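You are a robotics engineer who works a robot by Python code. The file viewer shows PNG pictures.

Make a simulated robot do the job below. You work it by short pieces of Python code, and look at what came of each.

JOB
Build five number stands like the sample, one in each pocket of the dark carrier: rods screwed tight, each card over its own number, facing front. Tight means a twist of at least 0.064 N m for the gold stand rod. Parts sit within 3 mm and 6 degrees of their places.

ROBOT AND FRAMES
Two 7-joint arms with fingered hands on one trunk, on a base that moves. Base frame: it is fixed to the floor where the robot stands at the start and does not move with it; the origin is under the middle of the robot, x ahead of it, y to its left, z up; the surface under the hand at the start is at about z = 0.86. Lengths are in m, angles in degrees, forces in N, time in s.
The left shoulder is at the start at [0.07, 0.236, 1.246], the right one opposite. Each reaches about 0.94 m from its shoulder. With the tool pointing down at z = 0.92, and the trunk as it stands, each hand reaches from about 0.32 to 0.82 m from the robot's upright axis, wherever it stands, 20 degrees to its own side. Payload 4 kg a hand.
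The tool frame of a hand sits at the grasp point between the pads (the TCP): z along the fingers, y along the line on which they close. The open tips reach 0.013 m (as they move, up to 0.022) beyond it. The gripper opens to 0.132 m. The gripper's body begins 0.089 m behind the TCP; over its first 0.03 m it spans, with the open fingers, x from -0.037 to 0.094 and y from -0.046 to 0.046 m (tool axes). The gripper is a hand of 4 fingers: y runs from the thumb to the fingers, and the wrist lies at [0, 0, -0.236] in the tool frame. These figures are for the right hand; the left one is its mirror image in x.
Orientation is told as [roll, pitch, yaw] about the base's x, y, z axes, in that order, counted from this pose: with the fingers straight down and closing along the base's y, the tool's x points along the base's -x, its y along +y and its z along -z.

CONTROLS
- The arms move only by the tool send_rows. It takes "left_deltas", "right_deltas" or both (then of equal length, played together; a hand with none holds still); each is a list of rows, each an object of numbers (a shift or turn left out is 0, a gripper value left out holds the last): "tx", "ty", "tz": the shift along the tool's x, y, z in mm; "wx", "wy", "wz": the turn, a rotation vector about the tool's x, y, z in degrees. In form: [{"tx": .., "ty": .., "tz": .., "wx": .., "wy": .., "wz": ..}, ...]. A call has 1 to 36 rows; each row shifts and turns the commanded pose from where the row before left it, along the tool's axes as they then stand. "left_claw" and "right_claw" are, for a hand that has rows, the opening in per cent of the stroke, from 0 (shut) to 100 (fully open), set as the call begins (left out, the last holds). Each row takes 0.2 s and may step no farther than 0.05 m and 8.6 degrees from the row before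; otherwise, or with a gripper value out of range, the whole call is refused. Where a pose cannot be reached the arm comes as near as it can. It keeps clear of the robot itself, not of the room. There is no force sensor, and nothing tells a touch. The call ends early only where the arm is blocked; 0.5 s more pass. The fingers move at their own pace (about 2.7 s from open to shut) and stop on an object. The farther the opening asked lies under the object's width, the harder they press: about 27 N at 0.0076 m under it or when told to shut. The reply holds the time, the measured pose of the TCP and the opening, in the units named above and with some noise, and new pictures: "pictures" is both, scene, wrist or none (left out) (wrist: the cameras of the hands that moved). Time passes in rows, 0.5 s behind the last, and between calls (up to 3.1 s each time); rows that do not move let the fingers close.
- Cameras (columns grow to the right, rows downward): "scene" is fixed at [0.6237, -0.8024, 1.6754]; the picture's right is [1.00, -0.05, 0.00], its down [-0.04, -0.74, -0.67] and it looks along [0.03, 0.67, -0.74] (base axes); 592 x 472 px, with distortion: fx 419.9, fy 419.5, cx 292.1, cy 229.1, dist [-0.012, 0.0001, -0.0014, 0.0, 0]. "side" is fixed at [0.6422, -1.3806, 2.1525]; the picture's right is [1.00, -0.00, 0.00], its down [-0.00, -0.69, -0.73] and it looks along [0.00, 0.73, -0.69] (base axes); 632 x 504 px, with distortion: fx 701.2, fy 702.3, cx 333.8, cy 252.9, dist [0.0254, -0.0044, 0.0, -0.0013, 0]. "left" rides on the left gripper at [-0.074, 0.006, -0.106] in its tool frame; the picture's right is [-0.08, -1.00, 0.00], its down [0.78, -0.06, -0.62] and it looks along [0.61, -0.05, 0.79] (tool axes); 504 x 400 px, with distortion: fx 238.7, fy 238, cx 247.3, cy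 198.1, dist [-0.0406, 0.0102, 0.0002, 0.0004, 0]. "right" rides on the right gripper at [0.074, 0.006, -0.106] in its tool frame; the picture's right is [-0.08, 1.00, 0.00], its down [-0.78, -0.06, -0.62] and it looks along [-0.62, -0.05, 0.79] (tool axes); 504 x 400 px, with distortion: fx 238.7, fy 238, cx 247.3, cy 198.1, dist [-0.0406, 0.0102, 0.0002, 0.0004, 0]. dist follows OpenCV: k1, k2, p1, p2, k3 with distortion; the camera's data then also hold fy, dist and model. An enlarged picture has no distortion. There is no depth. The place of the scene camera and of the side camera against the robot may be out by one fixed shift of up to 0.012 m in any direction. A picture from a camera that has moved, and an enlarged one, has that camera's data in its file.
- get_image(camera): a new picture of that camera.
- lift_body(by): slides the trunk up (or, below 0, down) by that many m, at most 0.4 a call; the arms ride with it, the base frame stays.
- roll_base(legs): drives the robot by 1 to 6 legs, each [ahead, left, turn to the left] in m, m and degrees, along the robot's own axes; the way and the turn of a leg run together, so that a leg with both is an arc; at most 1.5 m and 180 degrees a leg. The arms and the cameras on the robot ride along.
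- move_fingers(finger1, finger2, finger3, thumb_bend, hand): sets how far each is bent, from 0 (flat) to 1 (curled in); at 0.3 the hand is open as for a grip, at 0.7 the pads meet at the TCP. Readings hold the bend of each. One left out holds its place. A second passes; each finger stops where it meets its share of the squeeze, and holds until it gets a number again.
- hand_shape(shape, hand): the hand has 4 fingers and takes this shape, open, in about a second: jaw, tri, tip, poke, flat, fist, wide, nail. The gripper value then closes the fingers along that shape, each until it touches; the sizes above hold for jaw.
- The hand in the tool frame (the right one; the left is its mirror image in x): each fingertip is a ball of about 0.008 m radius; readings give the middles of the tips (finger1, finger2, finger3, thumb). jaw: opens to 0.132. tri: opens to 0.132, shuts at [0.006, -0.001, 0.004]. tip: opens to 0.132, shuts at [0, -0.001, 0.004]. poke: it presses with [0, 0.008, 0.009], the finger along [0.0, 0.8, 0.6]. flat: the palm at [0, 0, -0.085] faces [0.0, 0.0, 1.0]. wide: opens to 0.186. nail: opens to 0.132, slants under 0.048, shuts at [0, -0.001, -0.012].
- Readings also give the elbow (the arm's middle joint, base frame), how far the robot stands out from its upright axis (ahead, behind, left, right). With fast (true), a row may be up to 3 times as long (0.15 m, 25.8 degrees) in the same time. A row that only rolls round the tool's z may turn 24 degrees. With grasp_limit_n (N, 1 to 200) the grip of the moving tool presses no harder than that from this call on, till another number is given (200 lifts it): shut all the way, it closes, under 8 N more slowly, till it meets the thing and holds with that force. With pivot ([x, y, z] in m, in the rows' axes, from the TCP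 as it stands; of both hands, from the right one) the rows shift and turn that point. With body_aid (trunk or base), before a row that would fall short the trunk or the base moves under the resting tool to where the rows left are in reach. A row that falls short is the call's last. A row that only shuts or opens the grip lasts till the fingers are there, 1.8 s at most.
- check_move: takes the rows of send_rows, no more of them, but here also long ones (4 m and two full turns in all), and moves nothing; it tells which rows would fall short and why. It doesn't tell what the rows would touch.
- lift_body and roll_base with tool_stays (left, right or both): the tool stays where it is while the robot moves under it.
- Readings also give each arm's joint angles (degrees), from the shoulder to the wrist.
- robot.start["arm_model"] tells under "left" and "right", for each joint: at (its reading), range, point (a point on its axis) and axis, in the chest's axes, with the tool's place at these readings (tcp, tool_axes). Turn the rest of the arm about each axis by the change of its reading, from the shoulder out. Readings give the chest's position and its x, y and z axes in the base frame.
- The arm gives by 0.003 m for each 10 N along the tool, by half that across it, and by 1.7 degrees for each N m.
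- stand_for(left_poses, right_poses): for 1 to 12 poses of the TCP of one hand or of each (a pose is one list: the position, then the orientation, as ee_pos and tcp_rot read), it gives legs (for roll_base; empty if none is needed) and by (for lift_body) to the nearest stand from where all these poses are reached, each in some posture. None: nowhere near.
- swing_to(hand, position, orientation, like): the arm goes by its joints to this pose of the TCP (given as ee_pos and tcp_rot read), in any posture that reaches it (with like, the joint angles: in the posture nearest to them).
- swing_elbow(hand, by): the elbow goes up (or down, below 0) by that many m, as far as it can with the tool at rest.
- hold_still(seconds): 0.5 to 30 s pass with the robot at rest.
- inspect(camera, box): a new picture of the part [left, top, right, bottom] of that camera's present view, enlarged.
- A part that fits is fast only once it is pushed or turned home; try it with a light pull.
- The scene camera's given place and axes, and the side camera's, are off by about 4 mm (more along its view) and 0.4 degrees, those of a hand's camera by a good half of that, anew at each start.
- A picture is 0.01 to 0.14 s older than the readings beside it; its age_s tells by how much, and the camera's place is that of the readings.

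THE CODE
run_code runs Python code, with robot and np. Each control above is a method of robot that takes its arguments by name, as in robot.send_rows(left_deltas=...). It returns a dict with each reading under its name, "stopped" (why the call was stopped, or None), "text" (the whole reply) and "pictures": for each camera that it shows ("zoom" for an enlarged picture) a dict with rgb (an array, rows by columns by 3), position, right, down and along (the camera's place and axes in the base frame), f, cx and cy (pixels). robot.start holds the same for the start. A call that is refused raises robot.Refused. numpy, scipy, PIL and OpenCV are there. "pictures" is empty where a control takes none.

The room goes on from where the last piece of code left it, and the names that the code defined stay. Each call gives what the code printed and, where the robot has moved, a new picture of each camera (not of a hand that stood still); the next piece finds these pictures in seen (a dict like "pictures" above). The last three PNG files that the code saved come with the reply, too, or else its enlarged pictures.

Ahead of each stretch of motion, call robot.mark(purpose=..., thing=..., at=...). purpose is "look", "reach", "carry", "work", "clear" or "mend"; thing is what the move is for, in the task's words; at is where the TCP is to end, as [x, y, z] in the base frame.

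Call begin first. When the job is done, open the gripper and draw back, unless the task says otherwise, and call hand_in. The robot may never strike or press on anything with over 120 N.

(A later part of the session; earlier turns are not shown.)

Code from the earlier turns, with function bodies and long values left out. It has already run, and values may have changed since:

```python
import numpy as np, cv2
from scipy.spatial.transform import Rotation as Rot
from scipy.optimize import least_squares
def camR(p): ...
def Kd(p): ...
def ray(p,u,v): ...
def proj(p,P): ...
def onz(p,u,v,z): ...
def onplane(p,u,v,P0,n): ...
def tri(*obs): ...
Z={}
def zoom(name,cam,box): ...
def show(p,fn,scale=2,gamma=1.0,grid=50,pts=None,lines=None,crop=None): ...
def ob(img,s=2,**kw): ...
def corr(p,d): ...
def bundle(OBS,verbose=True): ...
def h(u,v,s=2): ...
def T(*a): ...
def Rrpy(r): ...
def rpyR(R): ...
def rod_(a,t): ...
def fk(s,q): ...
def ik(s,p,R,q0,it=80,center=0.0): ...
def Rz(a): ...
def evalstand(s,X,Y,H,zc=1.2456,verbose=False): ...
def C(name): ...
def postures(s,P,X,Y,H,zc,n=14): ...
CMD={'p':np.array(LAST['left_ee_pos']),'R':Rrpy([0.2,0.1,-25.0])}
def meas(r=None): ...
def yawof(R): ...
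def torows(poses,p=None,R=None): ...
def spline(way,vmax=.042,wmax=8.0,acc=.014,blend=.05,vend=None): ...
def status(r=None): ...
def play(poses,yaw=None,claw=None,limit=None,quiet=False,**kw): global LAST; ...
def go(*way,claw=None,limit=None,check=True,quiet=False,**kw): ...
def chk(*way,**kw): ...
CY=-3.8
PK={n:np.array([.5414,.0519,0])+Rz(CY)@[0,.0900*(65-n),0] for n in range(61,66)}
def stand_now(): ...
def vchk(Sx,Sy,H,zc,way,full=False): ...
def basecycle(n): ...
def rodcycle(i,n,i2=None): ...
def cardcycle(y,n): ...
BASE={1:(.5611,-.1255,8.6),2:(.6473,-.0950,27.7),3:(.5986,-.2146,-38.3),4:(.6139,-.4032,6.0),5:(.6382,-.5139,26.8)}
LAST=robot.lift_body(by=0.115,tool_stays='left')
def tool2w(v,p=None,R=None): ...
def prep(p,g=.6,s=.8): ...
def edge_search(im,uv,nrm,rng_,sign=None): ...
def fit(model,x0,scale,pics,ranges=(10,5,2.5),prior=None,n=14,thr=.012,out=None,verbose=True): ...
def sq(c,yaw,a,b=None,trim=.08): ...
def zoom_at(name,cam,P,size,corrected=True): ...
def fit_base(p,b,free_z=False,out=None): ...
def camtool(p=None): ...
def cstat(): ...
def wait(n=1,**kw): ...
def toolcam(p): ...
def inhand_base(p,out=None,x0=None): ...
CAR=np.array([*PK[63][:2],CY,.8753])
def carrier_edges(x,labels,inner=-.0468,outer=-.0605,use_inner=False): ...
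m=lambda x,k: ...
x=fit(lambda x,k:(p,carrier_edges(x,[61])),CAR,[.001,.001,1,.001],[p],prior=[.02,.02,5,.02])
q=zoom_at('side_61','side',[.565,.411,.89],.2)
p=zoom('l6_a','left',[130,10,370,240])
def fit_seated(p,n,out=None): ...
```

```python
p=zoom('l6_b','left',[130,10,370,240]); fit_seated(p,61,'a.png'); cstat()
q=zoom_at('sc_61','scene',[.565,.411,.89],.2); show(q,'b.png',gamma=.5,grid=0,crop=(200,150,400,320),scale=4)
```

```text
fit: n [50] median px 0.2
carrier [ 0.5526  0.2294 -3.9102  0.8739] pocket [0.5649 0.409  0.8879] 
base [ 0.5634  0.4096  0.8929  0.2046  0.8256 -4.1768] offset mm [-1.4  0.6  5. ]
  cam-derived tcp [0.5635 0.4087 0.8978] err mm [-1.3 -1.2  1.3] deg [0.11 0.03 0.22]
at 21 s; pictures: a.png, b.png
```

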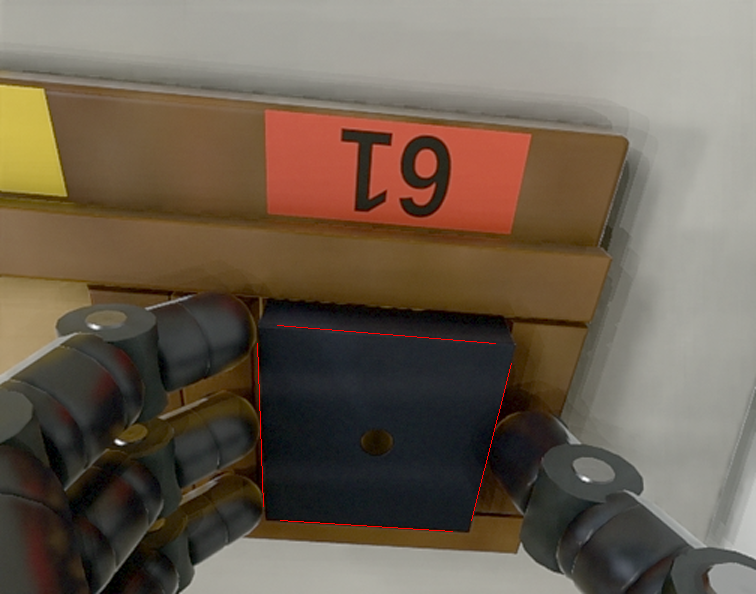

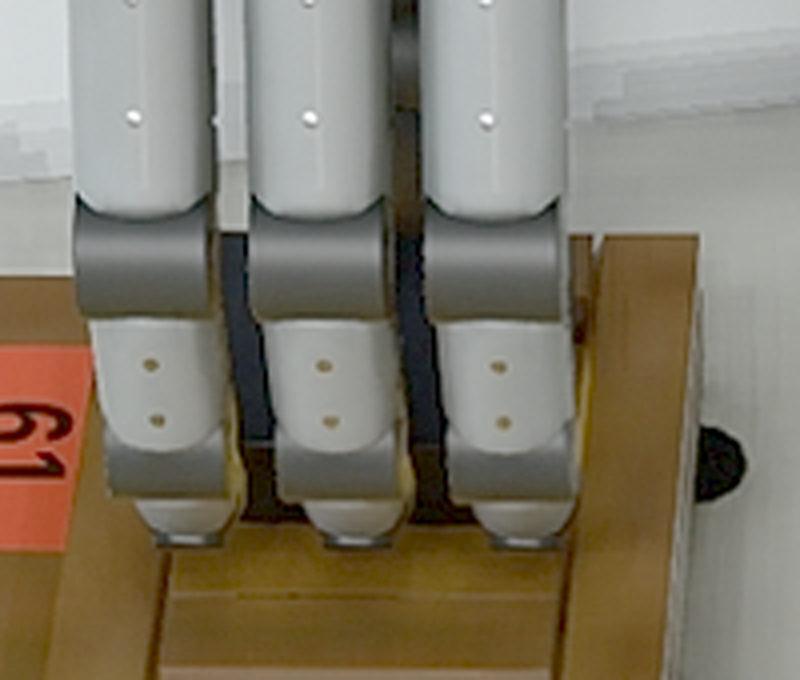

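```python
def clip_lines(c,yaw,P,R=None):
    """c = centre of the socket's underside"""
    R=Rz(yaw) if R is None else R; W=lambda v:np.array(c)+np.atleast_2d(v)@R.T; t=np.linspace(0,2*np.pi,33); L=[]
    rs,hs,bl,bw,bt,rr,rz,g0,fl=P
    for z in(0,hs): L.append(W(np.c_[rs*np.cos(t),rs*np.sin(t),0*t+z]))
    for z in(hs,hs+bt): L.append(W([[-bw,-bl,z],[bw,-bl,z],[bw,bl,z],[-bw,bl,z],[-bw,-bl,z]]))
    for s in(-1,1): L.append(W(np.c_[s*(g0+fl*np.sin(t)),rr*np.cos(t),rz+rr*np.sin(t)]))
    return L
# bar-top corners of the middle clip in three views
A=[T(('r0_clip',356,372),('sc_clip',490,415),('l2_b',326,628)), T(('r0_clip',580,347),('l2_b',528,136)),T(('r0_clip',584,386),('l2_b',655,145)),T(('r0_clip',361,412),('sc_clip',540,410))]
for a in A: print(a)
print('ring tops',T(('r0_clip',478,487),('l2_b',660,440)),T(('r0_clip',480,524),('l2_b',762,450)))
c3=np.mean([a[0] for a in A],0); print(c3)
CP=[.0078,.018,.0175,.0045,.003,.0138,.033,.003,.0012]
for nm,fn,cr in[('r0_clip','a.png',(150,100,330,290)),('l2_b','b.png',None),('sc_clip','c.png',(200,80,310,240))]:
    show(C(nm),fn,gamma=.5,grid=0,scale=4 if cr else 1.7,crop=cr,lines=clip_lines([c3[0],c3[1],.870],5.9,CP))
```

```text
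(array([ 0.6864, -0.3662,  0.8907]), [0.8, 0.8, 1.1])
(array([ 0.6793, -0.332 ,  0.8954]), [1.0, 1.0])
(array([ 0.6885, -0.3311,  0.8945]), [0.8, 0.8])
(array([ 0.6959, -0.3649,  0.8898]), [0.1, 0.1])
ring tops (array([ 0.6885, -0.3475,  0.9131]), [1.2, 1.2]) (array([ 0.6949, -0.347 ,  0.9143]), [1.7, 1.7])
[ 0.6875 -0.3485  0.8926]
at 21 s; pictures: a.png, b.png, c.png
```

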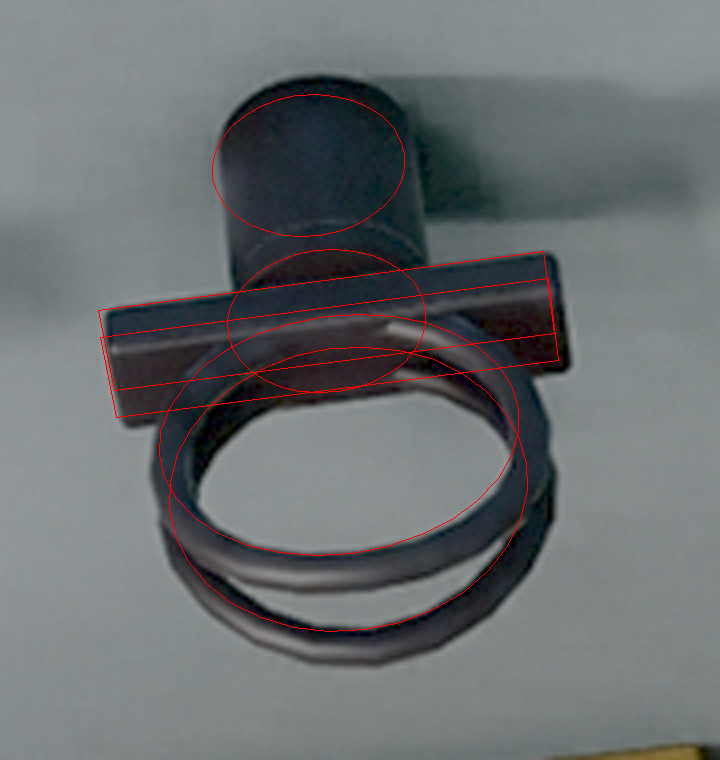

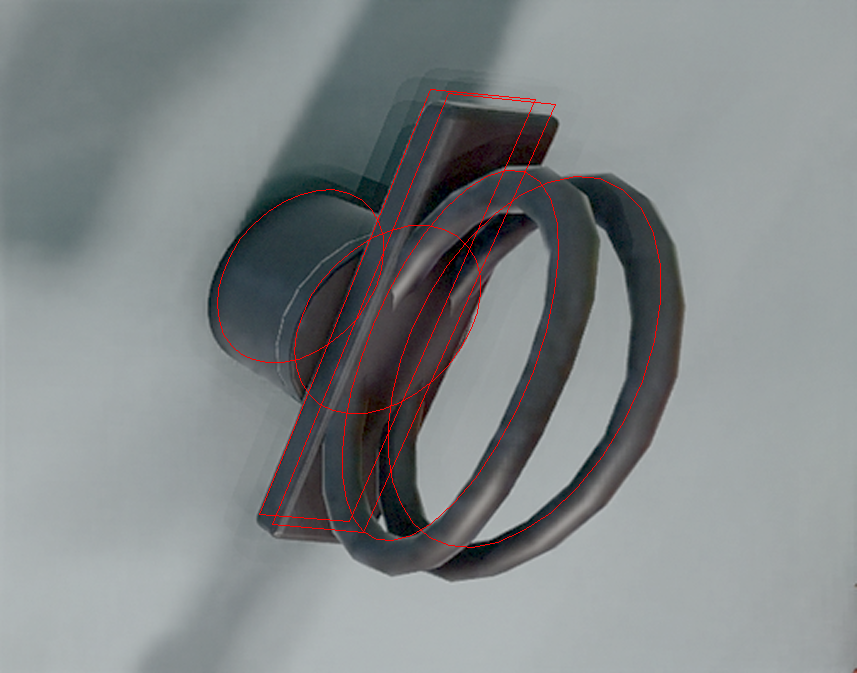

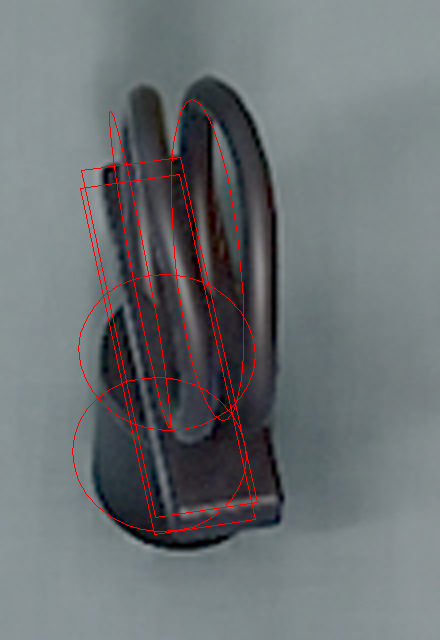

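```python
print('near wall top',T(('l1_a',935,313),('sc_near',38,834),('side_bases',467,969)))
print('far wall top',T(('l0_b',217,383),('sc_far',41,203)),'front rim',T(('l0_b',146,405),('sc_far',29,219)))
print('clips',[onz(C('sc_near'),*h(*q),.891) for q in[(445,670),(396,442),(351,242)]])
go(([.5648,.4099,.945],176.1),([.60,-.1,.955],130),([.6395,-.5133,.955],114.5),([.6395,-.5133,.932],114.5),claw=46,acc=.012); cstat()
q=zoom_at('sc_61','scene',[.565,.411,.89],.2)
show(q,'b.png',gamma=.5,grid=0,crop=(200,150,400,320),scale=4,lines=[np.array(e) for e in sq([*PK[61][:2],.8893],CY,.051,trim=0)])
p=zoom('l7_a','left',[150,70,350,230]); print(fit_base(p,BASE[5],True,out='a.png'))
```

```text
near wall top (array([ 0.5723, -0.5683,  0.8894]), [0.0, 0.4, 0.4])
far wall top (array([ 0.5219, -0.0666,  0.8887]), [0.2, 0.2]) front rim (array([ 0.5151, -0.0595,  0.872 ]), [0.1, 0.1])
clips [array([ 0.7073, -0.5248,  0.891 ]), array([ 0.6994, -0.4452,  0.891 ]), array([ 0.6908, -0.3658,  0.891 ])]
t 28.0 pos [ 0.6402 -0.5114  0.9351] rot [-0.1, -0.1, 114.8] err mm [0.7 1.9 3.1] deg [ 0.13 -0.05  0.3 ] gap 0.0608 
  q [91.0, 13.7, -112.4, 81.2, -68.2, 4.1, 27.9] elbow [0.6072, -0.251, 1.3521] chest z 1.359 stopped None
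  cam-derived tcp [ 0.6393 -0.5137  0.9341] err mm [-0.2 -0.4  2.1] deg [ 0.12 -0.1   0.22]
  fit: n [56] median px 0.31
[ 0.6383 -0.5147 27.0507  0.8836]
at 28 s; pictures: scene, left, side, b.png, a.png
```

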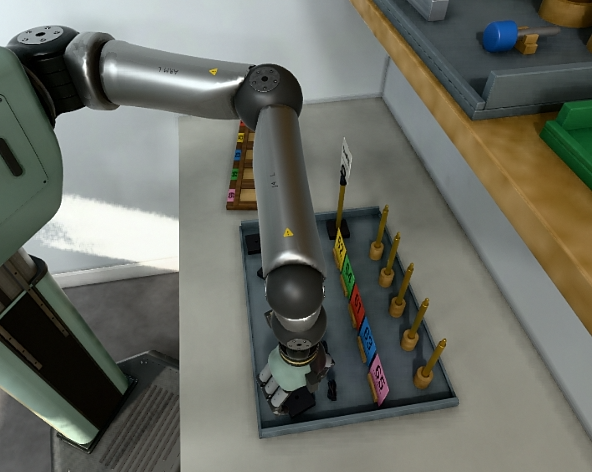

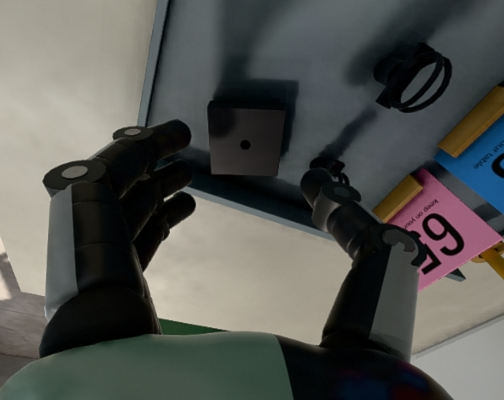

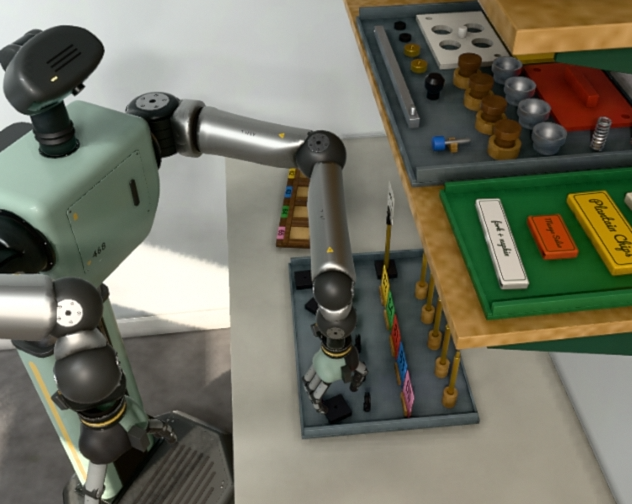

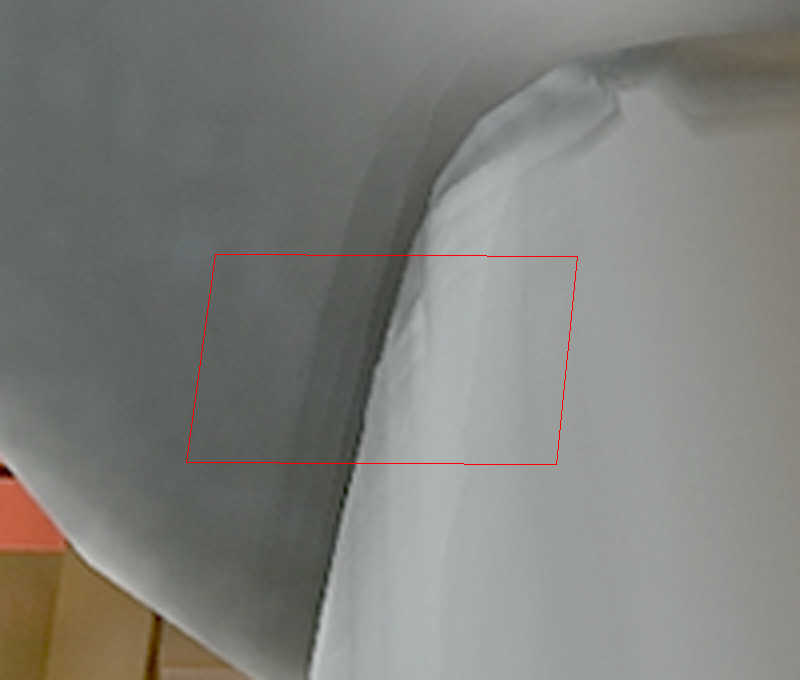

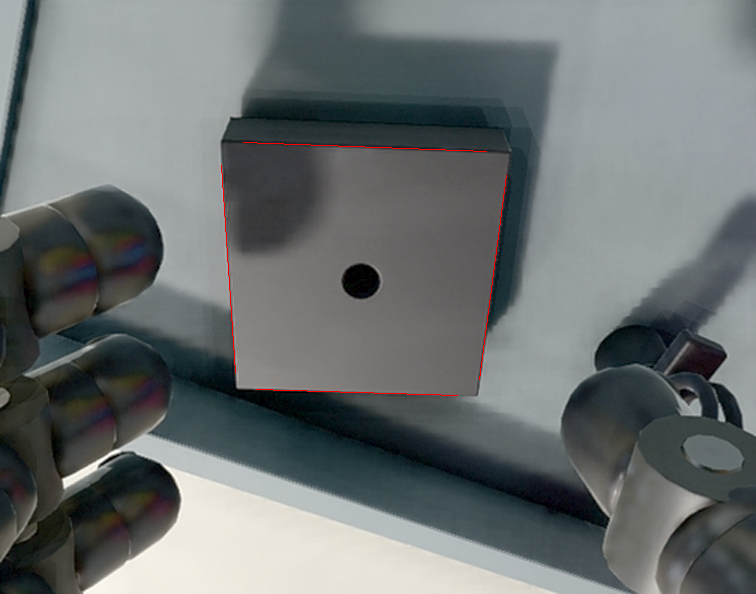

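```python
robot.mark(purpose='reach',thing='black base',at=[.6395,-.514,.887])
go(([.6396,-.5136,.8852],115),vmax=.02,acc=.008,vend=.003); cstat()
wait(1,claw=25); cstat()
p=zoom('l8_a','left',[170,100,330,240]); print('in hand',inhand_base(p,x0=[0,0,.003,0,0,0],out='a.png'))
assert .044<LAST['left_finger_gap']<.051
robot.mark(purpose='carry',thing='black base',at=[*PK[62][:2],.897])
go(([.6396,-.5136,.955],115),([.60,-.1,.955],140),([.5585,.3203,.95],176.1),([.5585,.3203,.92],176.1),vend=.005); cstat()
```

```text
t 29.3 pos [ 0.6393 -0.5145  0.8861] rot [-0.1, -0.1, 114.8] err mm [-0.3 -0.9  0.9] deg [ 0.13 -0.05 -0.2 ] gap 0.0608 
  q [86.1, 11.6, -114.4, 75.8, -64.7, 2.1, 25.3] elbow [0.6, -0.2596, 1.3218] chest z 1.359 stopped None
  cam-derived tcp [ 0.6402 -0.5161  0.8863] err mm [ 0.6 -2.5  1.1] deg [ 0.13  0.01 -0.17]
t 30.5 pos [ 0.6406 -0.514   0.8854] rot [0.0, -0.1, 114.9] err mm [ 1.  -0.4  0.2] deg [ 0.09  0.04 -0.1 ] gap 0.0482 
  q [86.1, 11.8, -114.4, 75.9, -64.6, 2.1, 25.2] elbow [0.6016, -0.2572, 1.3229] chest z 1.359 stopped None
  cam-derived tcp [ 0.641  -0.5162  0.8859] err mm [ 1.4 -2.6  0.7] deg [ 0.13  0.   -0.11]
  fit: n [51] median px 0.27
in hand [-0.0013  0.0007  0.0028  0.424  -0.361  -1.5912]
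t 36.0 pos [0.5586 0.3214 0.9216] rot [-0.2, -0.1, 176.1] err mm [0.1 1.1 1.6] deg [ 0.21  0.09 -0.  ] gap 0.0478 
  q [80.9, 109.5, -112.6, 69.8, -61.4, 12.8, -15.9] elbow [0.3313, 0.1916, 1.3618] chest z 1.3568 stopped None
  cam-derived tcp [0.5581 0.3195 0.9216] err mm [-0.4 -0.8  1.6] deg [ 0.26  0.23 -0.05]
at 36 s; pictures: scene, left, side, a.png
```

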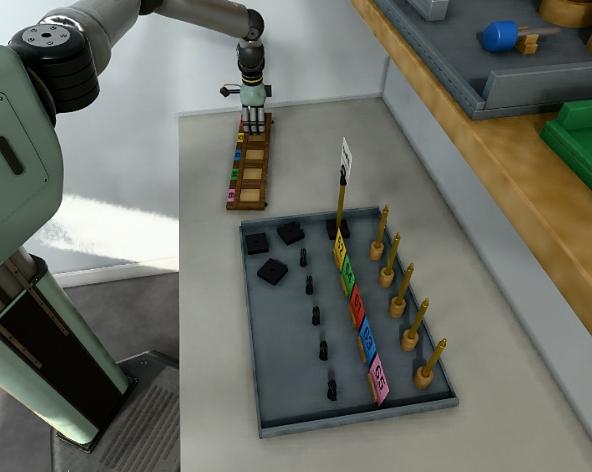

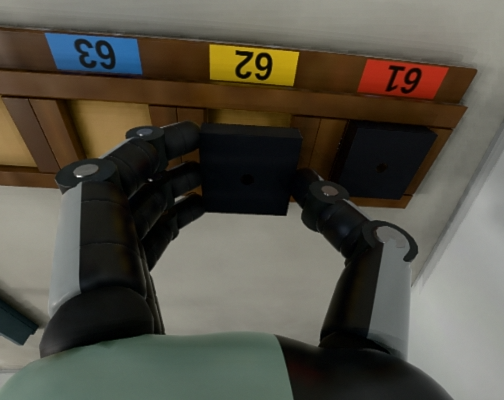

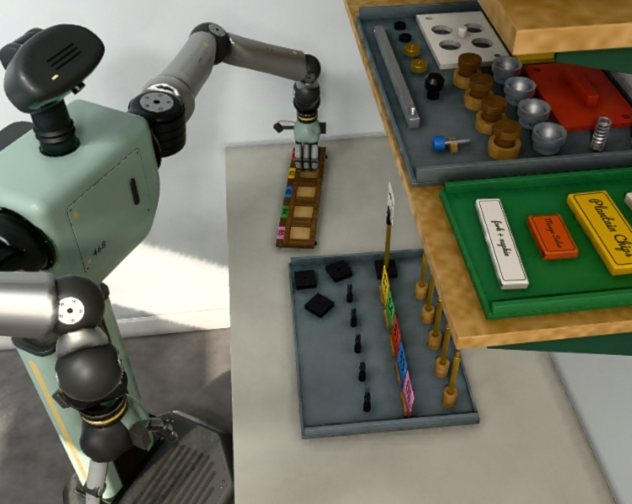

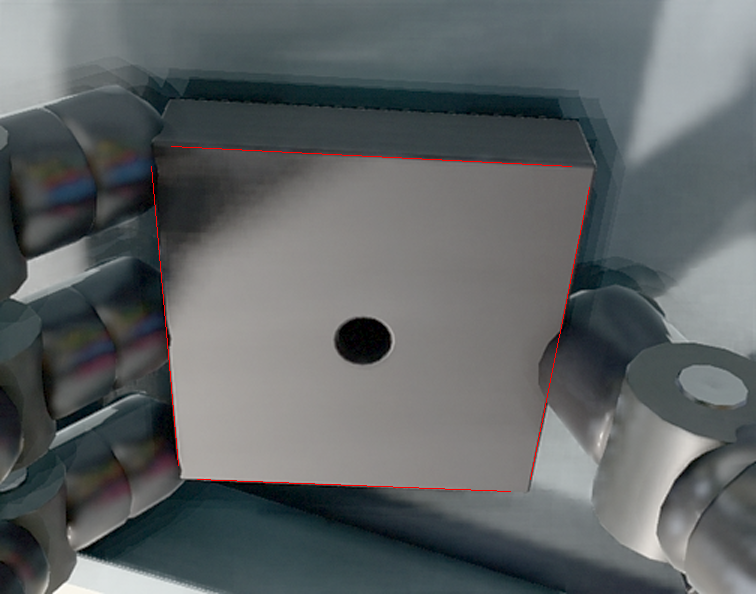

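```python
def fit_carrier(p,labels,verbose=True):
    return fit(lambda x,k:(p,carrier_edges(x,labels)),CAR,[.001,.001,1,.001],[p],prior=[.02,.02,5,.02],verbose=verbose)
def pocket(x,n,dz=0): return np.r_[x[:2],x[3]+dz]+Rz(x[2])@[0,.09*(63-n),0]
def seated(p,xc,n,out=None):
    c=pocket(xc,n,.014)
    b=fit(lambda x,k:(p,sq(x[:3],Rot.from_rotvec(np.radians(x[3:6])).as_matrix(),.051)),[*c,0,0,xc[2]],[.001]*3+[1]*3,[p],ranges=(7,4,2),prior=[.003,.003,.01,3,3,3],out=out)
    print('base',n,'offset mm',((b[:3]-c)*1000).round(1),'rot',b[3:].round(1)); return b
def align_base(n,labels):
    p=zoom('lw','left',[20,0,480,230]); xc=fit_carrier(p,labels); pc,Rc=camtool(p)
    p2=zoom('lh','left',[170,100,330,240]); b=inhand_base(p2,x0=[0,0,.003,0,0,0],out='b.png')
    B=pc+Rc@b[:3]; yb=yawof(Rc@Rot.from_rotvec(np.radians(b[3:])).as_matrix())
    d=pocket(xc,n)-B; dy=(xc[2]-yb+45)%90-45
    print('carrier',xc,'\nin hand',b,'\nshift mm',(d*1000).round(1),'dyaw',round(dy,2),'tcp above floor',pc[2]-xc[3])
    return xc,d,dy,pc[2]-xc[3]
xc,d,dy,hh=align_base(62,[61,62,63])
p=zoom('l9_a','left',[320,90,470,215]); seated(p,xc,61,'a.png')
```

```text
fit: n [126] median px 0.2
  fit: n [51] median px 0.2
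carrier [ 0.5527  0.2293 -3.9148  0.8731] 
in hand [-0.0016  0.0001  0.0034  0.063   0.6963 -0.7967] 
shift mm [  2.3  -0.4 -45.2] dyaw -0.76 tcp above floor 0.04855096618101373
  fit: n [15] median px 0.1
base 61 offset mm [ 0.3 -0.1  0.8] rot [ 0.   0.1 -3.9]
at 36 s; pictures: b.png, a.png
```

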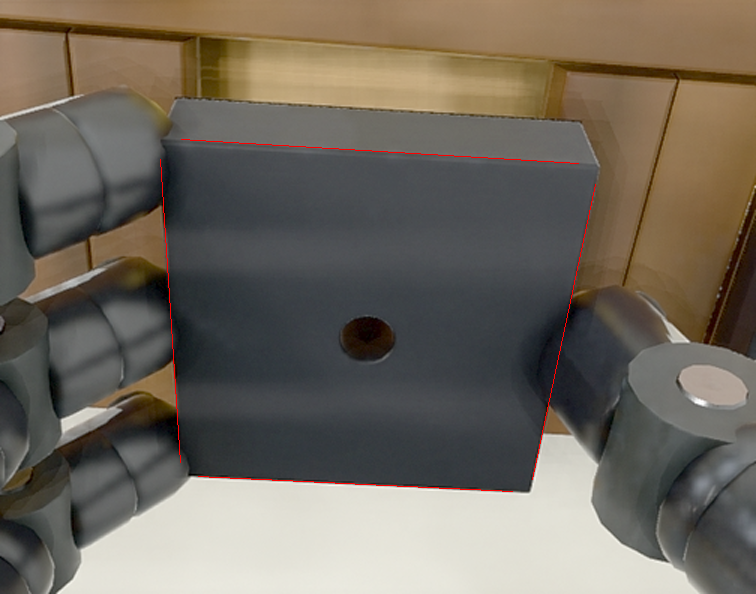

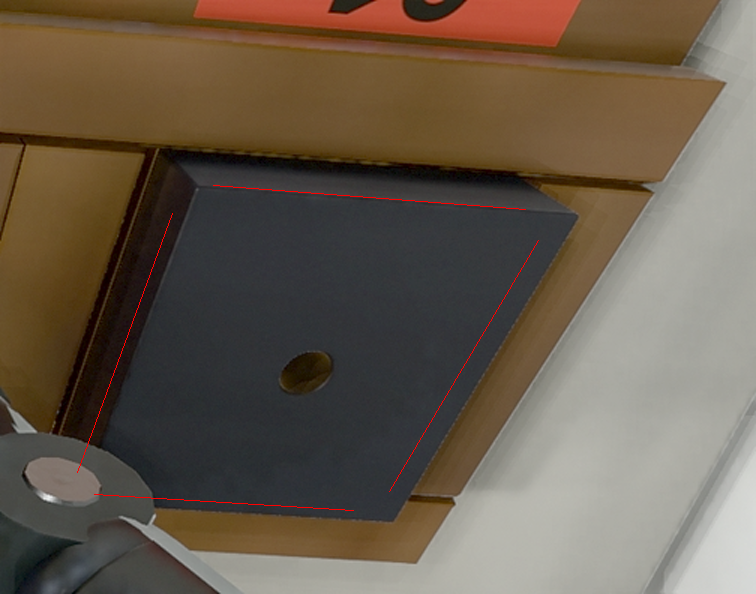

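```python
p=Z['l9_a']; c=pocket(xc,61,.014)
uv=np.array([h(*q,1.5) for q in[(197,186),(579,215),(395,521),(306,372)]]); M=np.array([[-1,-1,0],[-1,1,0],[1,1,0],[0,0,0]])*.0255
s=least_squares(lambda x:np.r_[(proj(p,x[:3]*.001+c+M@Rot.from_rotvec(np.radians(x[3:])).as_matrix().T)-uv).ravel()],[0,0,0,0,0,-4]); print(s.x,s.fun)
b=fit(lambda x,k:(p,sq(x[:3],Rot.from_rotvec(np.radians(x[3:6])).as_matrix(),.051)),np.r_[c+s.x[:3]*.001,s.x[3:]],[.001]*3+[1]*3,[p],ranges=(3,2),out='a.png',thr=.006); print((b[:3]-c)*1000,b[3:])
q=zoom_at('side_61','side',[.565,.38,.89],.2); show(q,'c.png',gamma=.5,grid=0,crop=(180,110,450,370),scale=3.5)
```

```text
[-0.7191  0.2348  4.4079  0.4994 -0.0569 -3.8172] [-0.0837  0.1653  0.0185 -0.03   -0.1498  0.1865  0.2086 -0.3205]
  fit: n [52] median px 0.19
[-1.2932 -0.5097  5.3602] [ 0.0118 -0.0549 -3.959 ]
at 36 s; pictures: a.png, c.png
```

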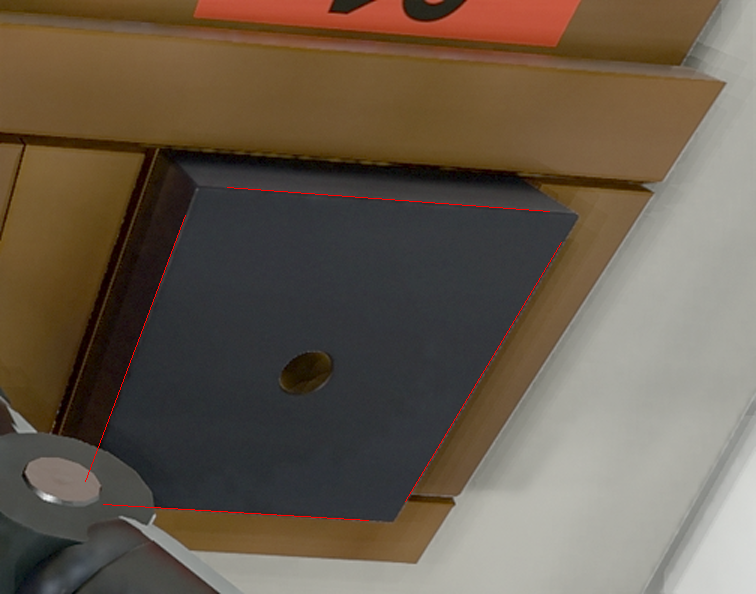

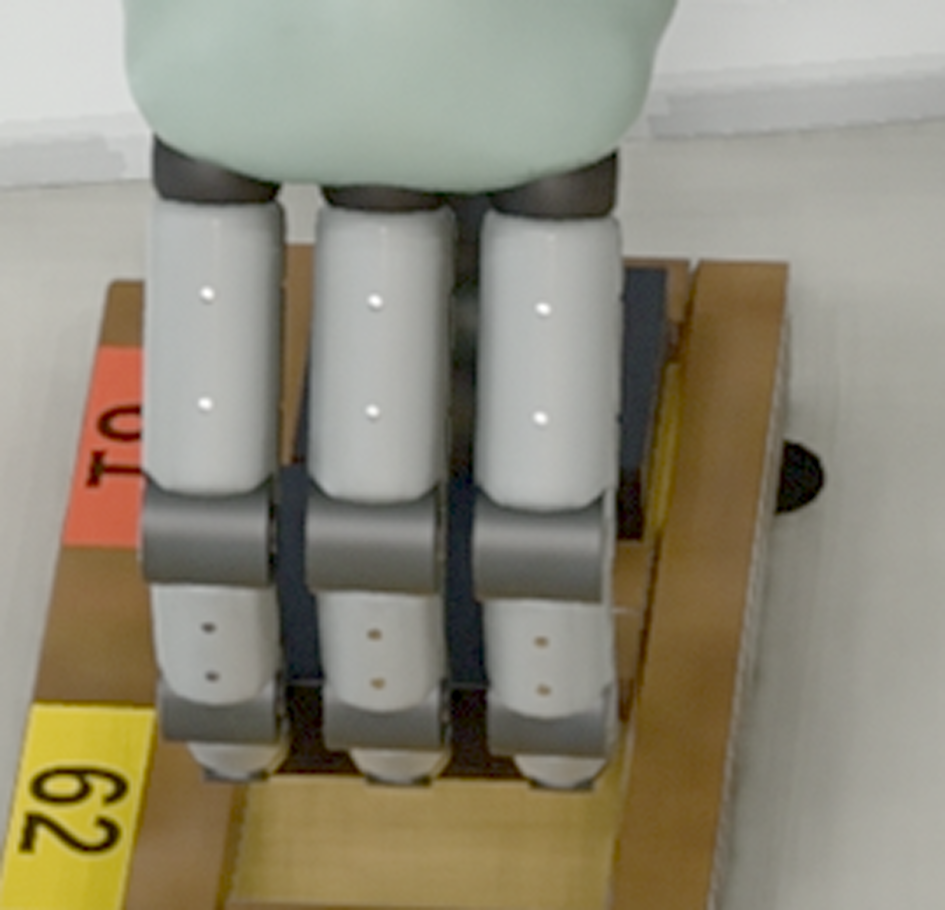

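```python
q=toolcam(Z['lh']); b=np.array([-0.0016,0.0001,0.0034,0.063,0.6963,-0.7967]); Rb=Rot.from_rotvec(np.radians(b[3:])).as_matrix()
for uv in[(175,98),(582,121)]:
    P=onplane(q,*h(*uv,1.5),b[:3]+Rb@[-.0255,0,0],Rb@[1,0,0]); print('bottom corner in base frame',Rb.T@(P-b[:3]))
p=zoom('l9_b','left',[0,15,170,200]); show(p,'a.png',gamma=.6)
p=zoom('l9_c','left',[380,50,490,215]); show(p,'c.png',gamma=.6)
```

```text
bottom corner in base frame [-0.0255  0.0256  0.0128]
bottom corner in base frame [-0.0255 -0.0257  0.0135]
at 36 s; pictures: a.png, c.png
```

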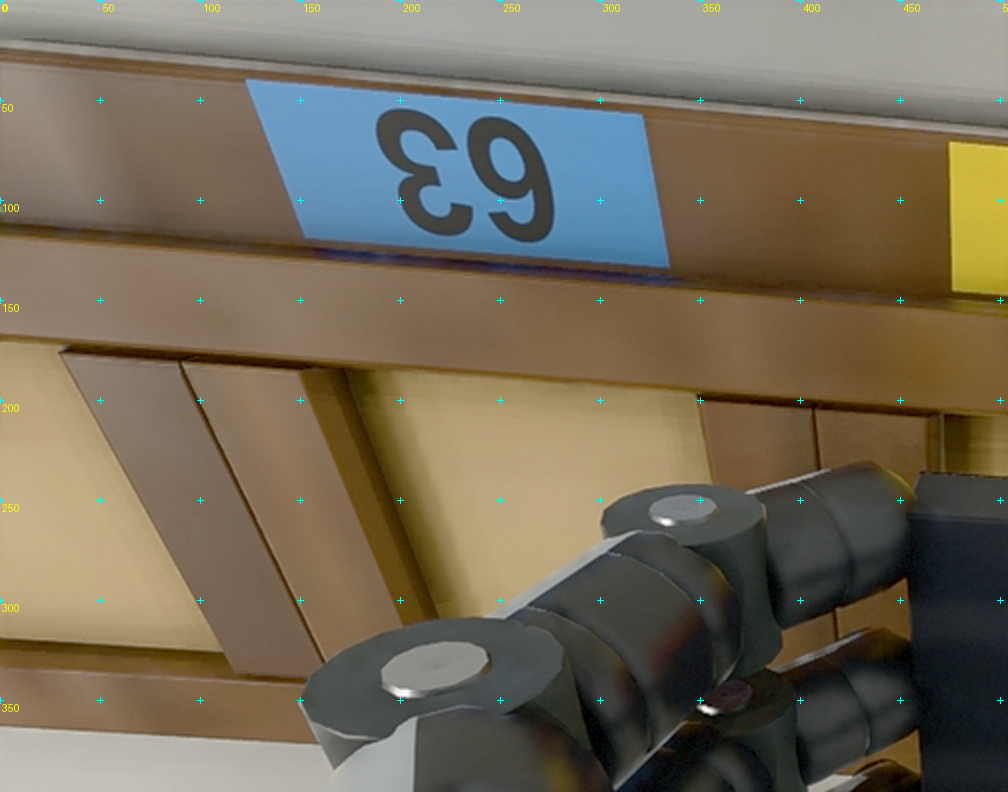

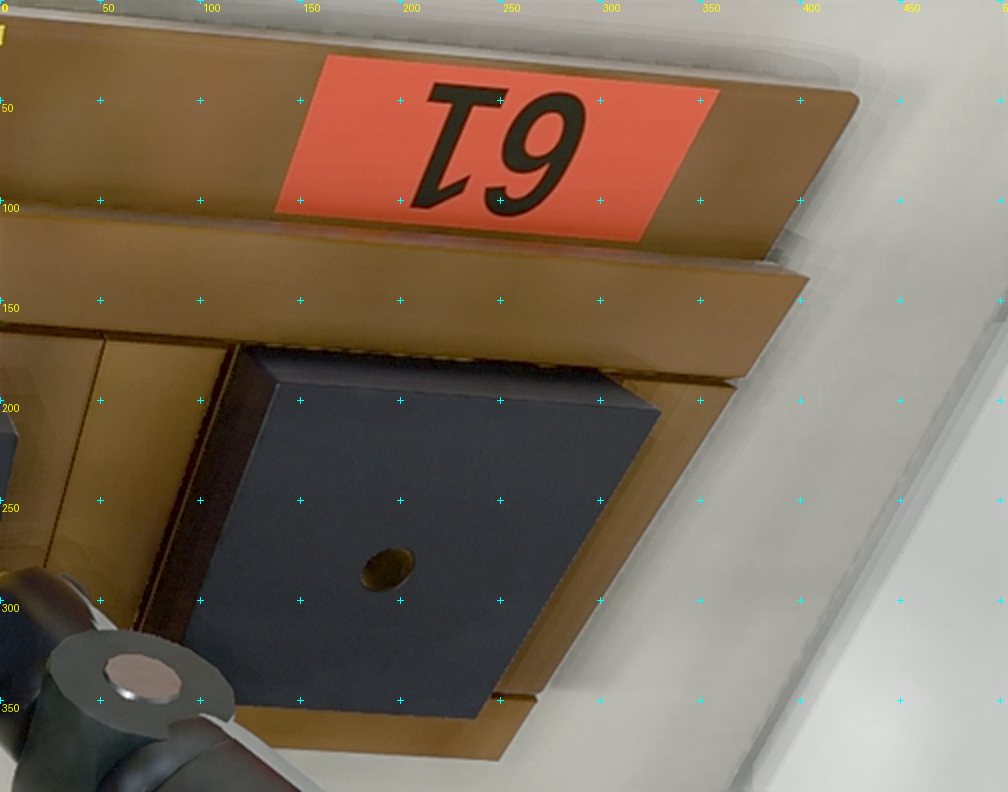

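```python
Rc_=Rz(xc[2])
def incar(P,n): return (Rc_.T@(P-pocket(xc,n))*1000).round(1)
p=Z['l9_c']
P0=onz(p,*h(765,260),xc[3]); print('rail foot',incar(P0,61),'rail top',incar(onplane(p,*h(810,279),P0,Rc_@[0,1,0]),61))
for dz in(.014,.0165,.019):
    Q=[onz(p,*h(*q),xc[3]+dz) for q in[(279,383),(661,410),(476,718)]]; print(dz,[incar(q,61) for q in Q],np.linalg.norm(Q[0]-Q[1]),np.linalg.norm(Q[2]-Q[1]),
     'lowest seen',incar(onplane(p,*h(243,347),Q[0],Rc_@[0,1,0]),61),incar(onplane(p,*h(598,369),Q[1],Rc_@[0,1,0]),61))
for dz in(.006,.008,.010):
    print(dz,'seam',incar(onz(p,*h(105,340),xc[3]+dz),61),'bar edge',incar(onz(p,*h(225,348),xc[3]+dz),61),'end',incar(onz(p,*h(737,389),xc[3]+dz),61),incar(onz(p,*h(499,761),xc[3]+dz),61))
p=Z['l9_b']
for dz in(.006,.008,.010):
    print(dz,'seam',incar(onz(p,*h(181,361),xc[3]+dz),63),incar(onz(p,*h(814,408),xc[3]+dz),63),'bar edges',incar(onz(p,*h(300,370),xc[3]+dz),63),incar(onz(p,*h(698,400),xc[3]+dz),63))
for dz in(0,.002,.004): print(dz,'floor',incar(onz(p,*h(343,369),xc[3]+dz),63),incar(onz(p,*h(100,645),xc[3]+dz),64))
```

```text
rail foot [-41.3  43.8   0. ] rail top [-41.2  43.8   8.2]
0.014 [array([-24.6, -23.1,  14. ]), array([-24.8,  29.5,  14. ]), array([28. , 29.6, 14. ])] 0.0525976322472774 0.05275443725100026 lowest seen [-24.6 -23.1   0.4] [-25.1  29.5  -0.2]
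0.0165 [array([-25.5, -24.4,  16.5]), array([-25.7,  27.3,  16.5]), array([26.2, 27.4, 16.5])] 0.05166267918954714 0.05181669689446142 lowest seen [-25.5 -24.4   3.2] [-25.9  27.3   2.5]
0.019 [array([-26.4, -25.7,  19. ]), array([-26.5,  25.1,  19. ]), array([24.3, 25.2, 19. ])] 0.05072772613181692 0.05087895653792258 lowest seen [-26.4 -25.7   5.9] [-26.8  25.1   5.3]
0.006 seam [-25.9 -44.8   6. ] bar edge [-26.1 -28.1   6. ] end [-25.7  45.5   6. ] [42.9 45.5  6. ]
0.008 seam [-26.6 -45.5   8. ] bar edge [-26.7 -29.    8. ] end [-26.4  43.6   8. ] [41.4 43.6  8. ]
0.01 seam [-27.2 -46.1  10. ] bar edge [-27.4 -29.9  10. ] end [-27.   41.7  10. ] [39.8 41.7 10. ]
0.006 seam [-26.  -44.9   6. ] [-26.1  45.    6. ] bar edges [-26.  -28.4   6. ] [-26.   28.1   6. ]
0.008 seam [-26.7 -43.1   8. ] [-26.7  45.6   8. ] bar edges [-26.7 -26.9   8. ] [-26.6  28.9   8. ]
0.01 seam [-27.3 -41.4  10. ] [-27.4  46.1  10. ] bar edges [-27.3 -25.4  10. ] [-27.3  29.6  10. ]
0 floor [-24.7 -26.5   0. ] [27.3  1.1  0. ]
0.002 floor [-25.3 -25.    2. ] [26.   3.4  2. ]
0.004 floor [-26.  -23.6   4. ] [24.7  5.6  4. ]
at 36 s; pictures: none, as the robot has not moved
```

```python
p=C('sc_far'); nrm=Rz(6)@[0,1,0]
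Pt=onz(p,*h(41,203),.8887); print('far wall top',Pt)
q=zoom_at('sc_w','scene',[.60,-.10,.875],.2); show(q,'a.png',gamma=.55)
q=zoom_at('side_w','side',[.60,-.13,.875],.2); show(q,'b.png',gamma=.55)
```

```text
far wall top [ 0.5217 -0.0665  0.8887]
at 36 s; pictures: a.png, b.png
```

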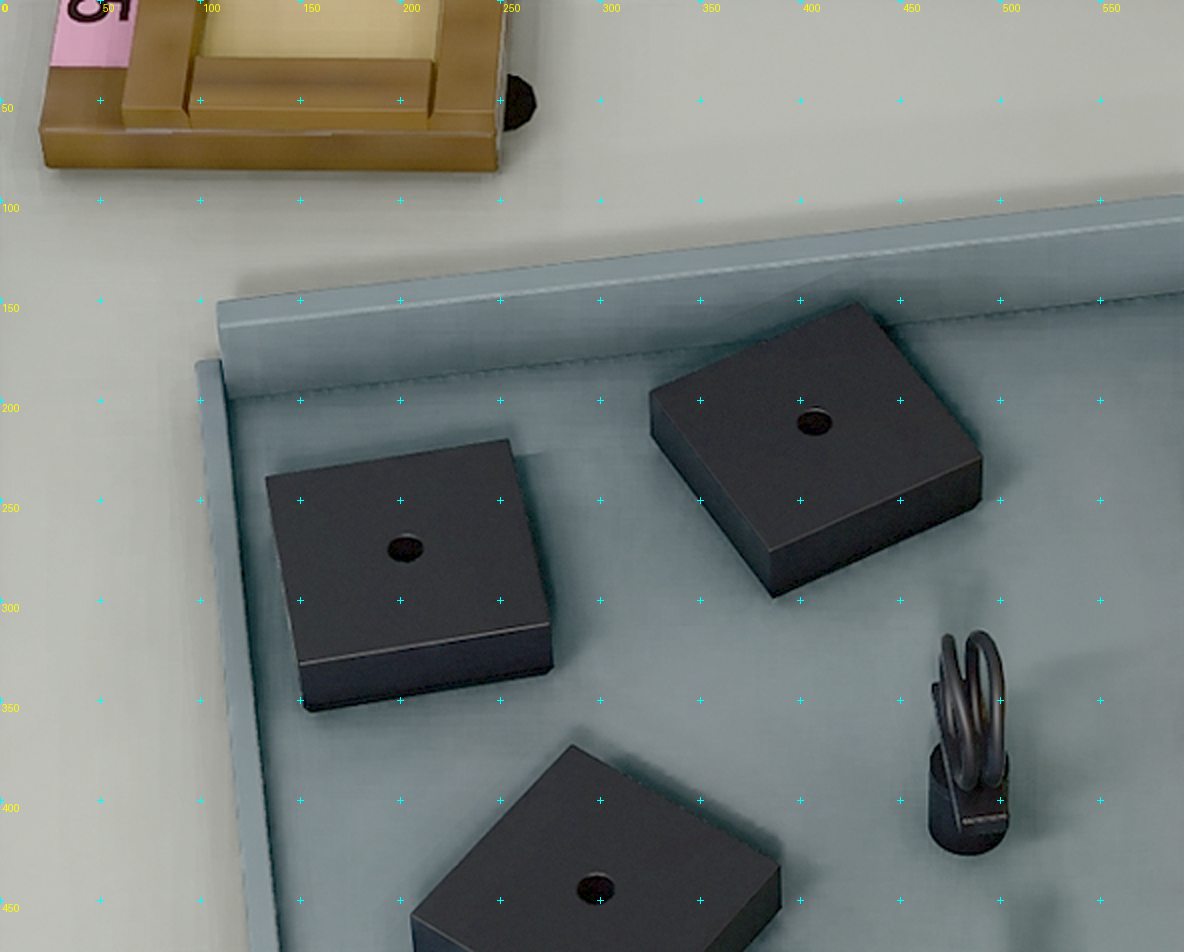

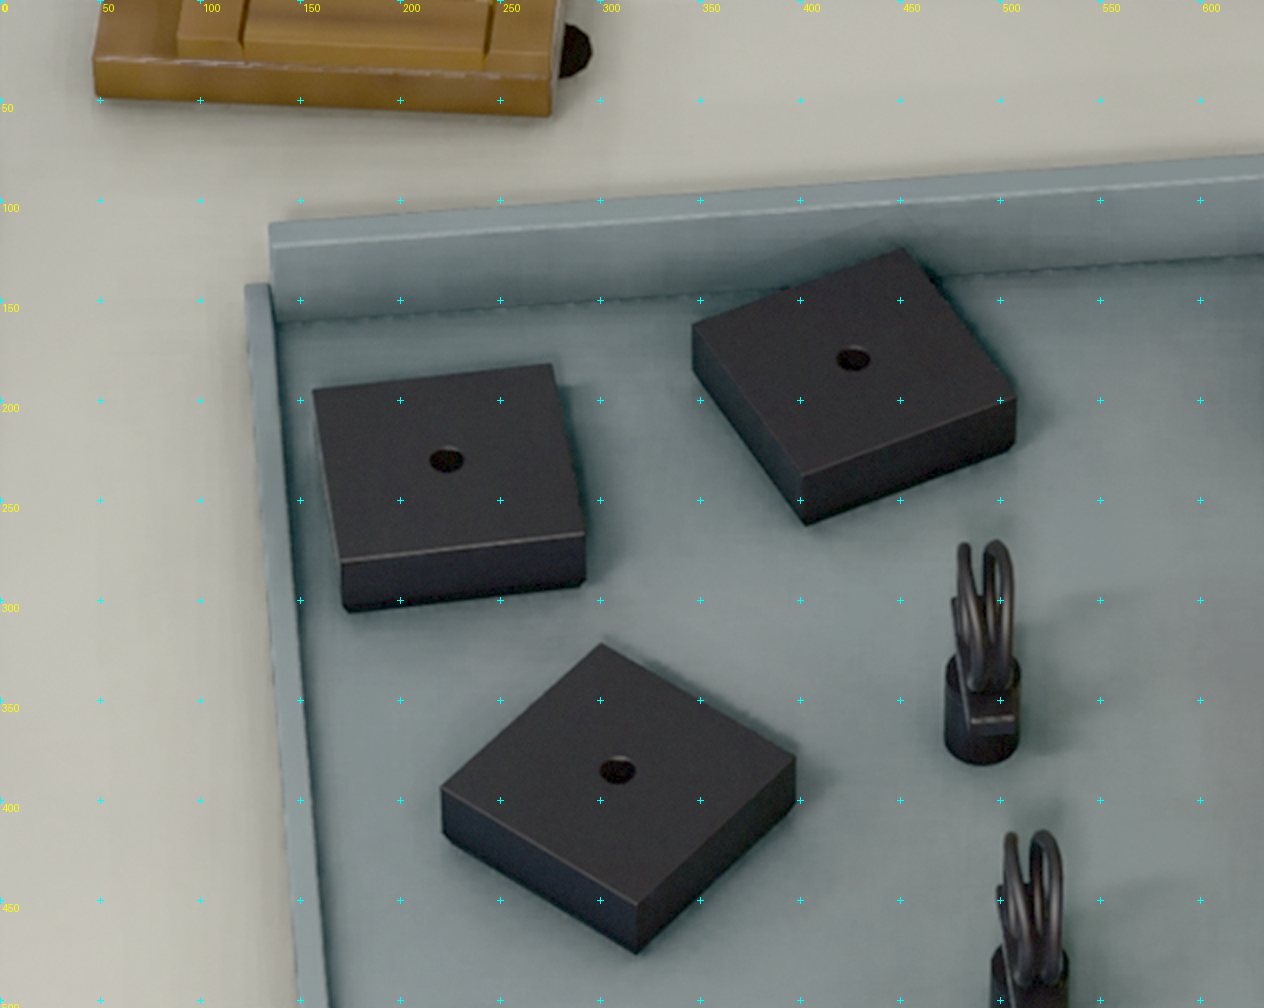

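```python
for nm,t_,f_,bt,bb,bl in[('sc_w',(220,326),(229,400),(300,662),(304,704),(310,712)),('side_w',(271,247),(275,323),(341,559),(343,603),(349,612))]:
    p=C(nm); Pt=onz(p,*h(*t_),.8887); F=onplane(p,*h(*f_),Pt,nrm); B=onz(p,*h(*bt),.8845); n2=Rz(8.6)@[0,1,0]
    print(nm,'tray floor',F[2],'side bottom',onplane(p,*h(*bb),B,n2)[2],'bevel bottom (inset 2mm)',onplane(p,*h(*bl),B+n2*.002,n2))
```

```text
sc_w tray floor 0.8650412117377846 side bottom 0.8709042650357639 bevel bottom (inset 2mm) [ 0.5403 -0.1525  0.8655]
side_w tray floor 0.8655961374533467 side bottom 0.8711548709411472 bevel bottom (inset 2mm) [ 0.5407 -0.1525  0.8661]
at 36 s; pictures: none, as the robot has not moved
```

```python
def set_base(d,dy,hh,inz=.0034):
    P=CMD['p']+[d[0],d[1],0]; y=CMD['yaw']+dy; dz=hh-(.019+inz)+.0003
    go((P-[0,0,dz*.5],y),(P-[0,0,dz],y),vmax=.012,acc=.006,vend=.002,blend=.008)
    robot.mark(purpose='clear',thing='black base',at=list(CMD['p']+[0,0,.05]))
    wait(1,claw=47)
def check_set(n,out='c.png'):
    p=zoom('ls','left',[130,10,370,240]); xc=fit_carrier(p,[n],False); c=pocket(xc,n,.019)
    b=fit(lambda x,k:(p,sq(x[:3],Rot.from_rotvec(np.radians(x[3:6])).as_matrix(),.051)),[*c,0,0,xc[2]],[.001]*3+[1]*3,[p],ranges=(7,4,2),prior=[.003,.003,.003,3,3,3],out=out,thr=.008)
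    print('base',n,'offset mm',((b[:3]-c)*1000).round(1),'rot',b[3:].round(1)); return (b[:3]-c)
OFF={}
set_base(d,dy,hh); OFF[62]=check_set(62)
assert abs(OFF[62][2])<.0025
robot.mark(purpose='reach',thing='black base',at=[*BASE[3][:2],.887])
go(([*CMD['p'][:2],.95],CMD['yaw']),([.595,-.1,.955],150),([*BASE[3][:2],.955],141.7),([*BASE[3][:2],.928],141.7),acc=.012,vend=.005); pc,Rc=cstat()
p=zoom('lb','left',[150,70,350,230]); fb=fit_base(p,BASE[3],True,out='a.png'); print(fb,(fb[:2]-pc[:2])*1000,pc[2]-fb[3])
```

```text
t 37.1 pos [0.5605 0.3217 0.8974] rot [0.3, 0.1, 175.2] err mm [-0.3  1.8  3.9] deg [-0.31 -0.07 -0.14] gap 0.0475 
  q [85.4, 106.6, -121.6, 66.1, -56.8, 15.3, -16.1] elbow [0.3473, 0.1901, 1.3512] chest z 1.3597 stopped None
t 38.8 pos [0.5591 0.3208 0.8963] rot [0.4, 0.1, 175.2] err mm [-1.7  0.9  2.8] deg [-0.41 -0.07 -0.14] gap 0.0603 
  q [85.4, 106.7, -121.5, 66.2, -56.9, 15.5, -16.1] elbow [0.348, 0.1894, 1.3506] chest z 1.3595 stopped None
  fit: n [49] median px 0.27
base 62 offset mm [-1.5  0.4  1.1] rot [-0.1 -0.2 -4.2]
t 43.6 pos [ 0.5983 -0.2134  0.9287] rot [0.0, 0.0, 141.9] err mm [-0.3  1.2  0.7] deg [0.  0.  0.2] gap 0.0609 
  q [82.5, 65.6, -104.8, 121.4, -72.8, -13.8, 40.9] elbow [0.5498, 0.054, 1.3274] chest z 1.3596 stopped None
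  cam-derived tcp [ 0.5976 -0.2141  0.9279] err mm [-1.   0.5 -0.1] deg [-0.02  0.06  0.2 ]
  fit: n [56] median px 0.45
[  0.5989  -0.2158 -38.2607   0.884 ] [ 1.3656 -1.7596] 0.043977416610307296
at 44 s; pictures: scene, left, side, c.png, a.png
```

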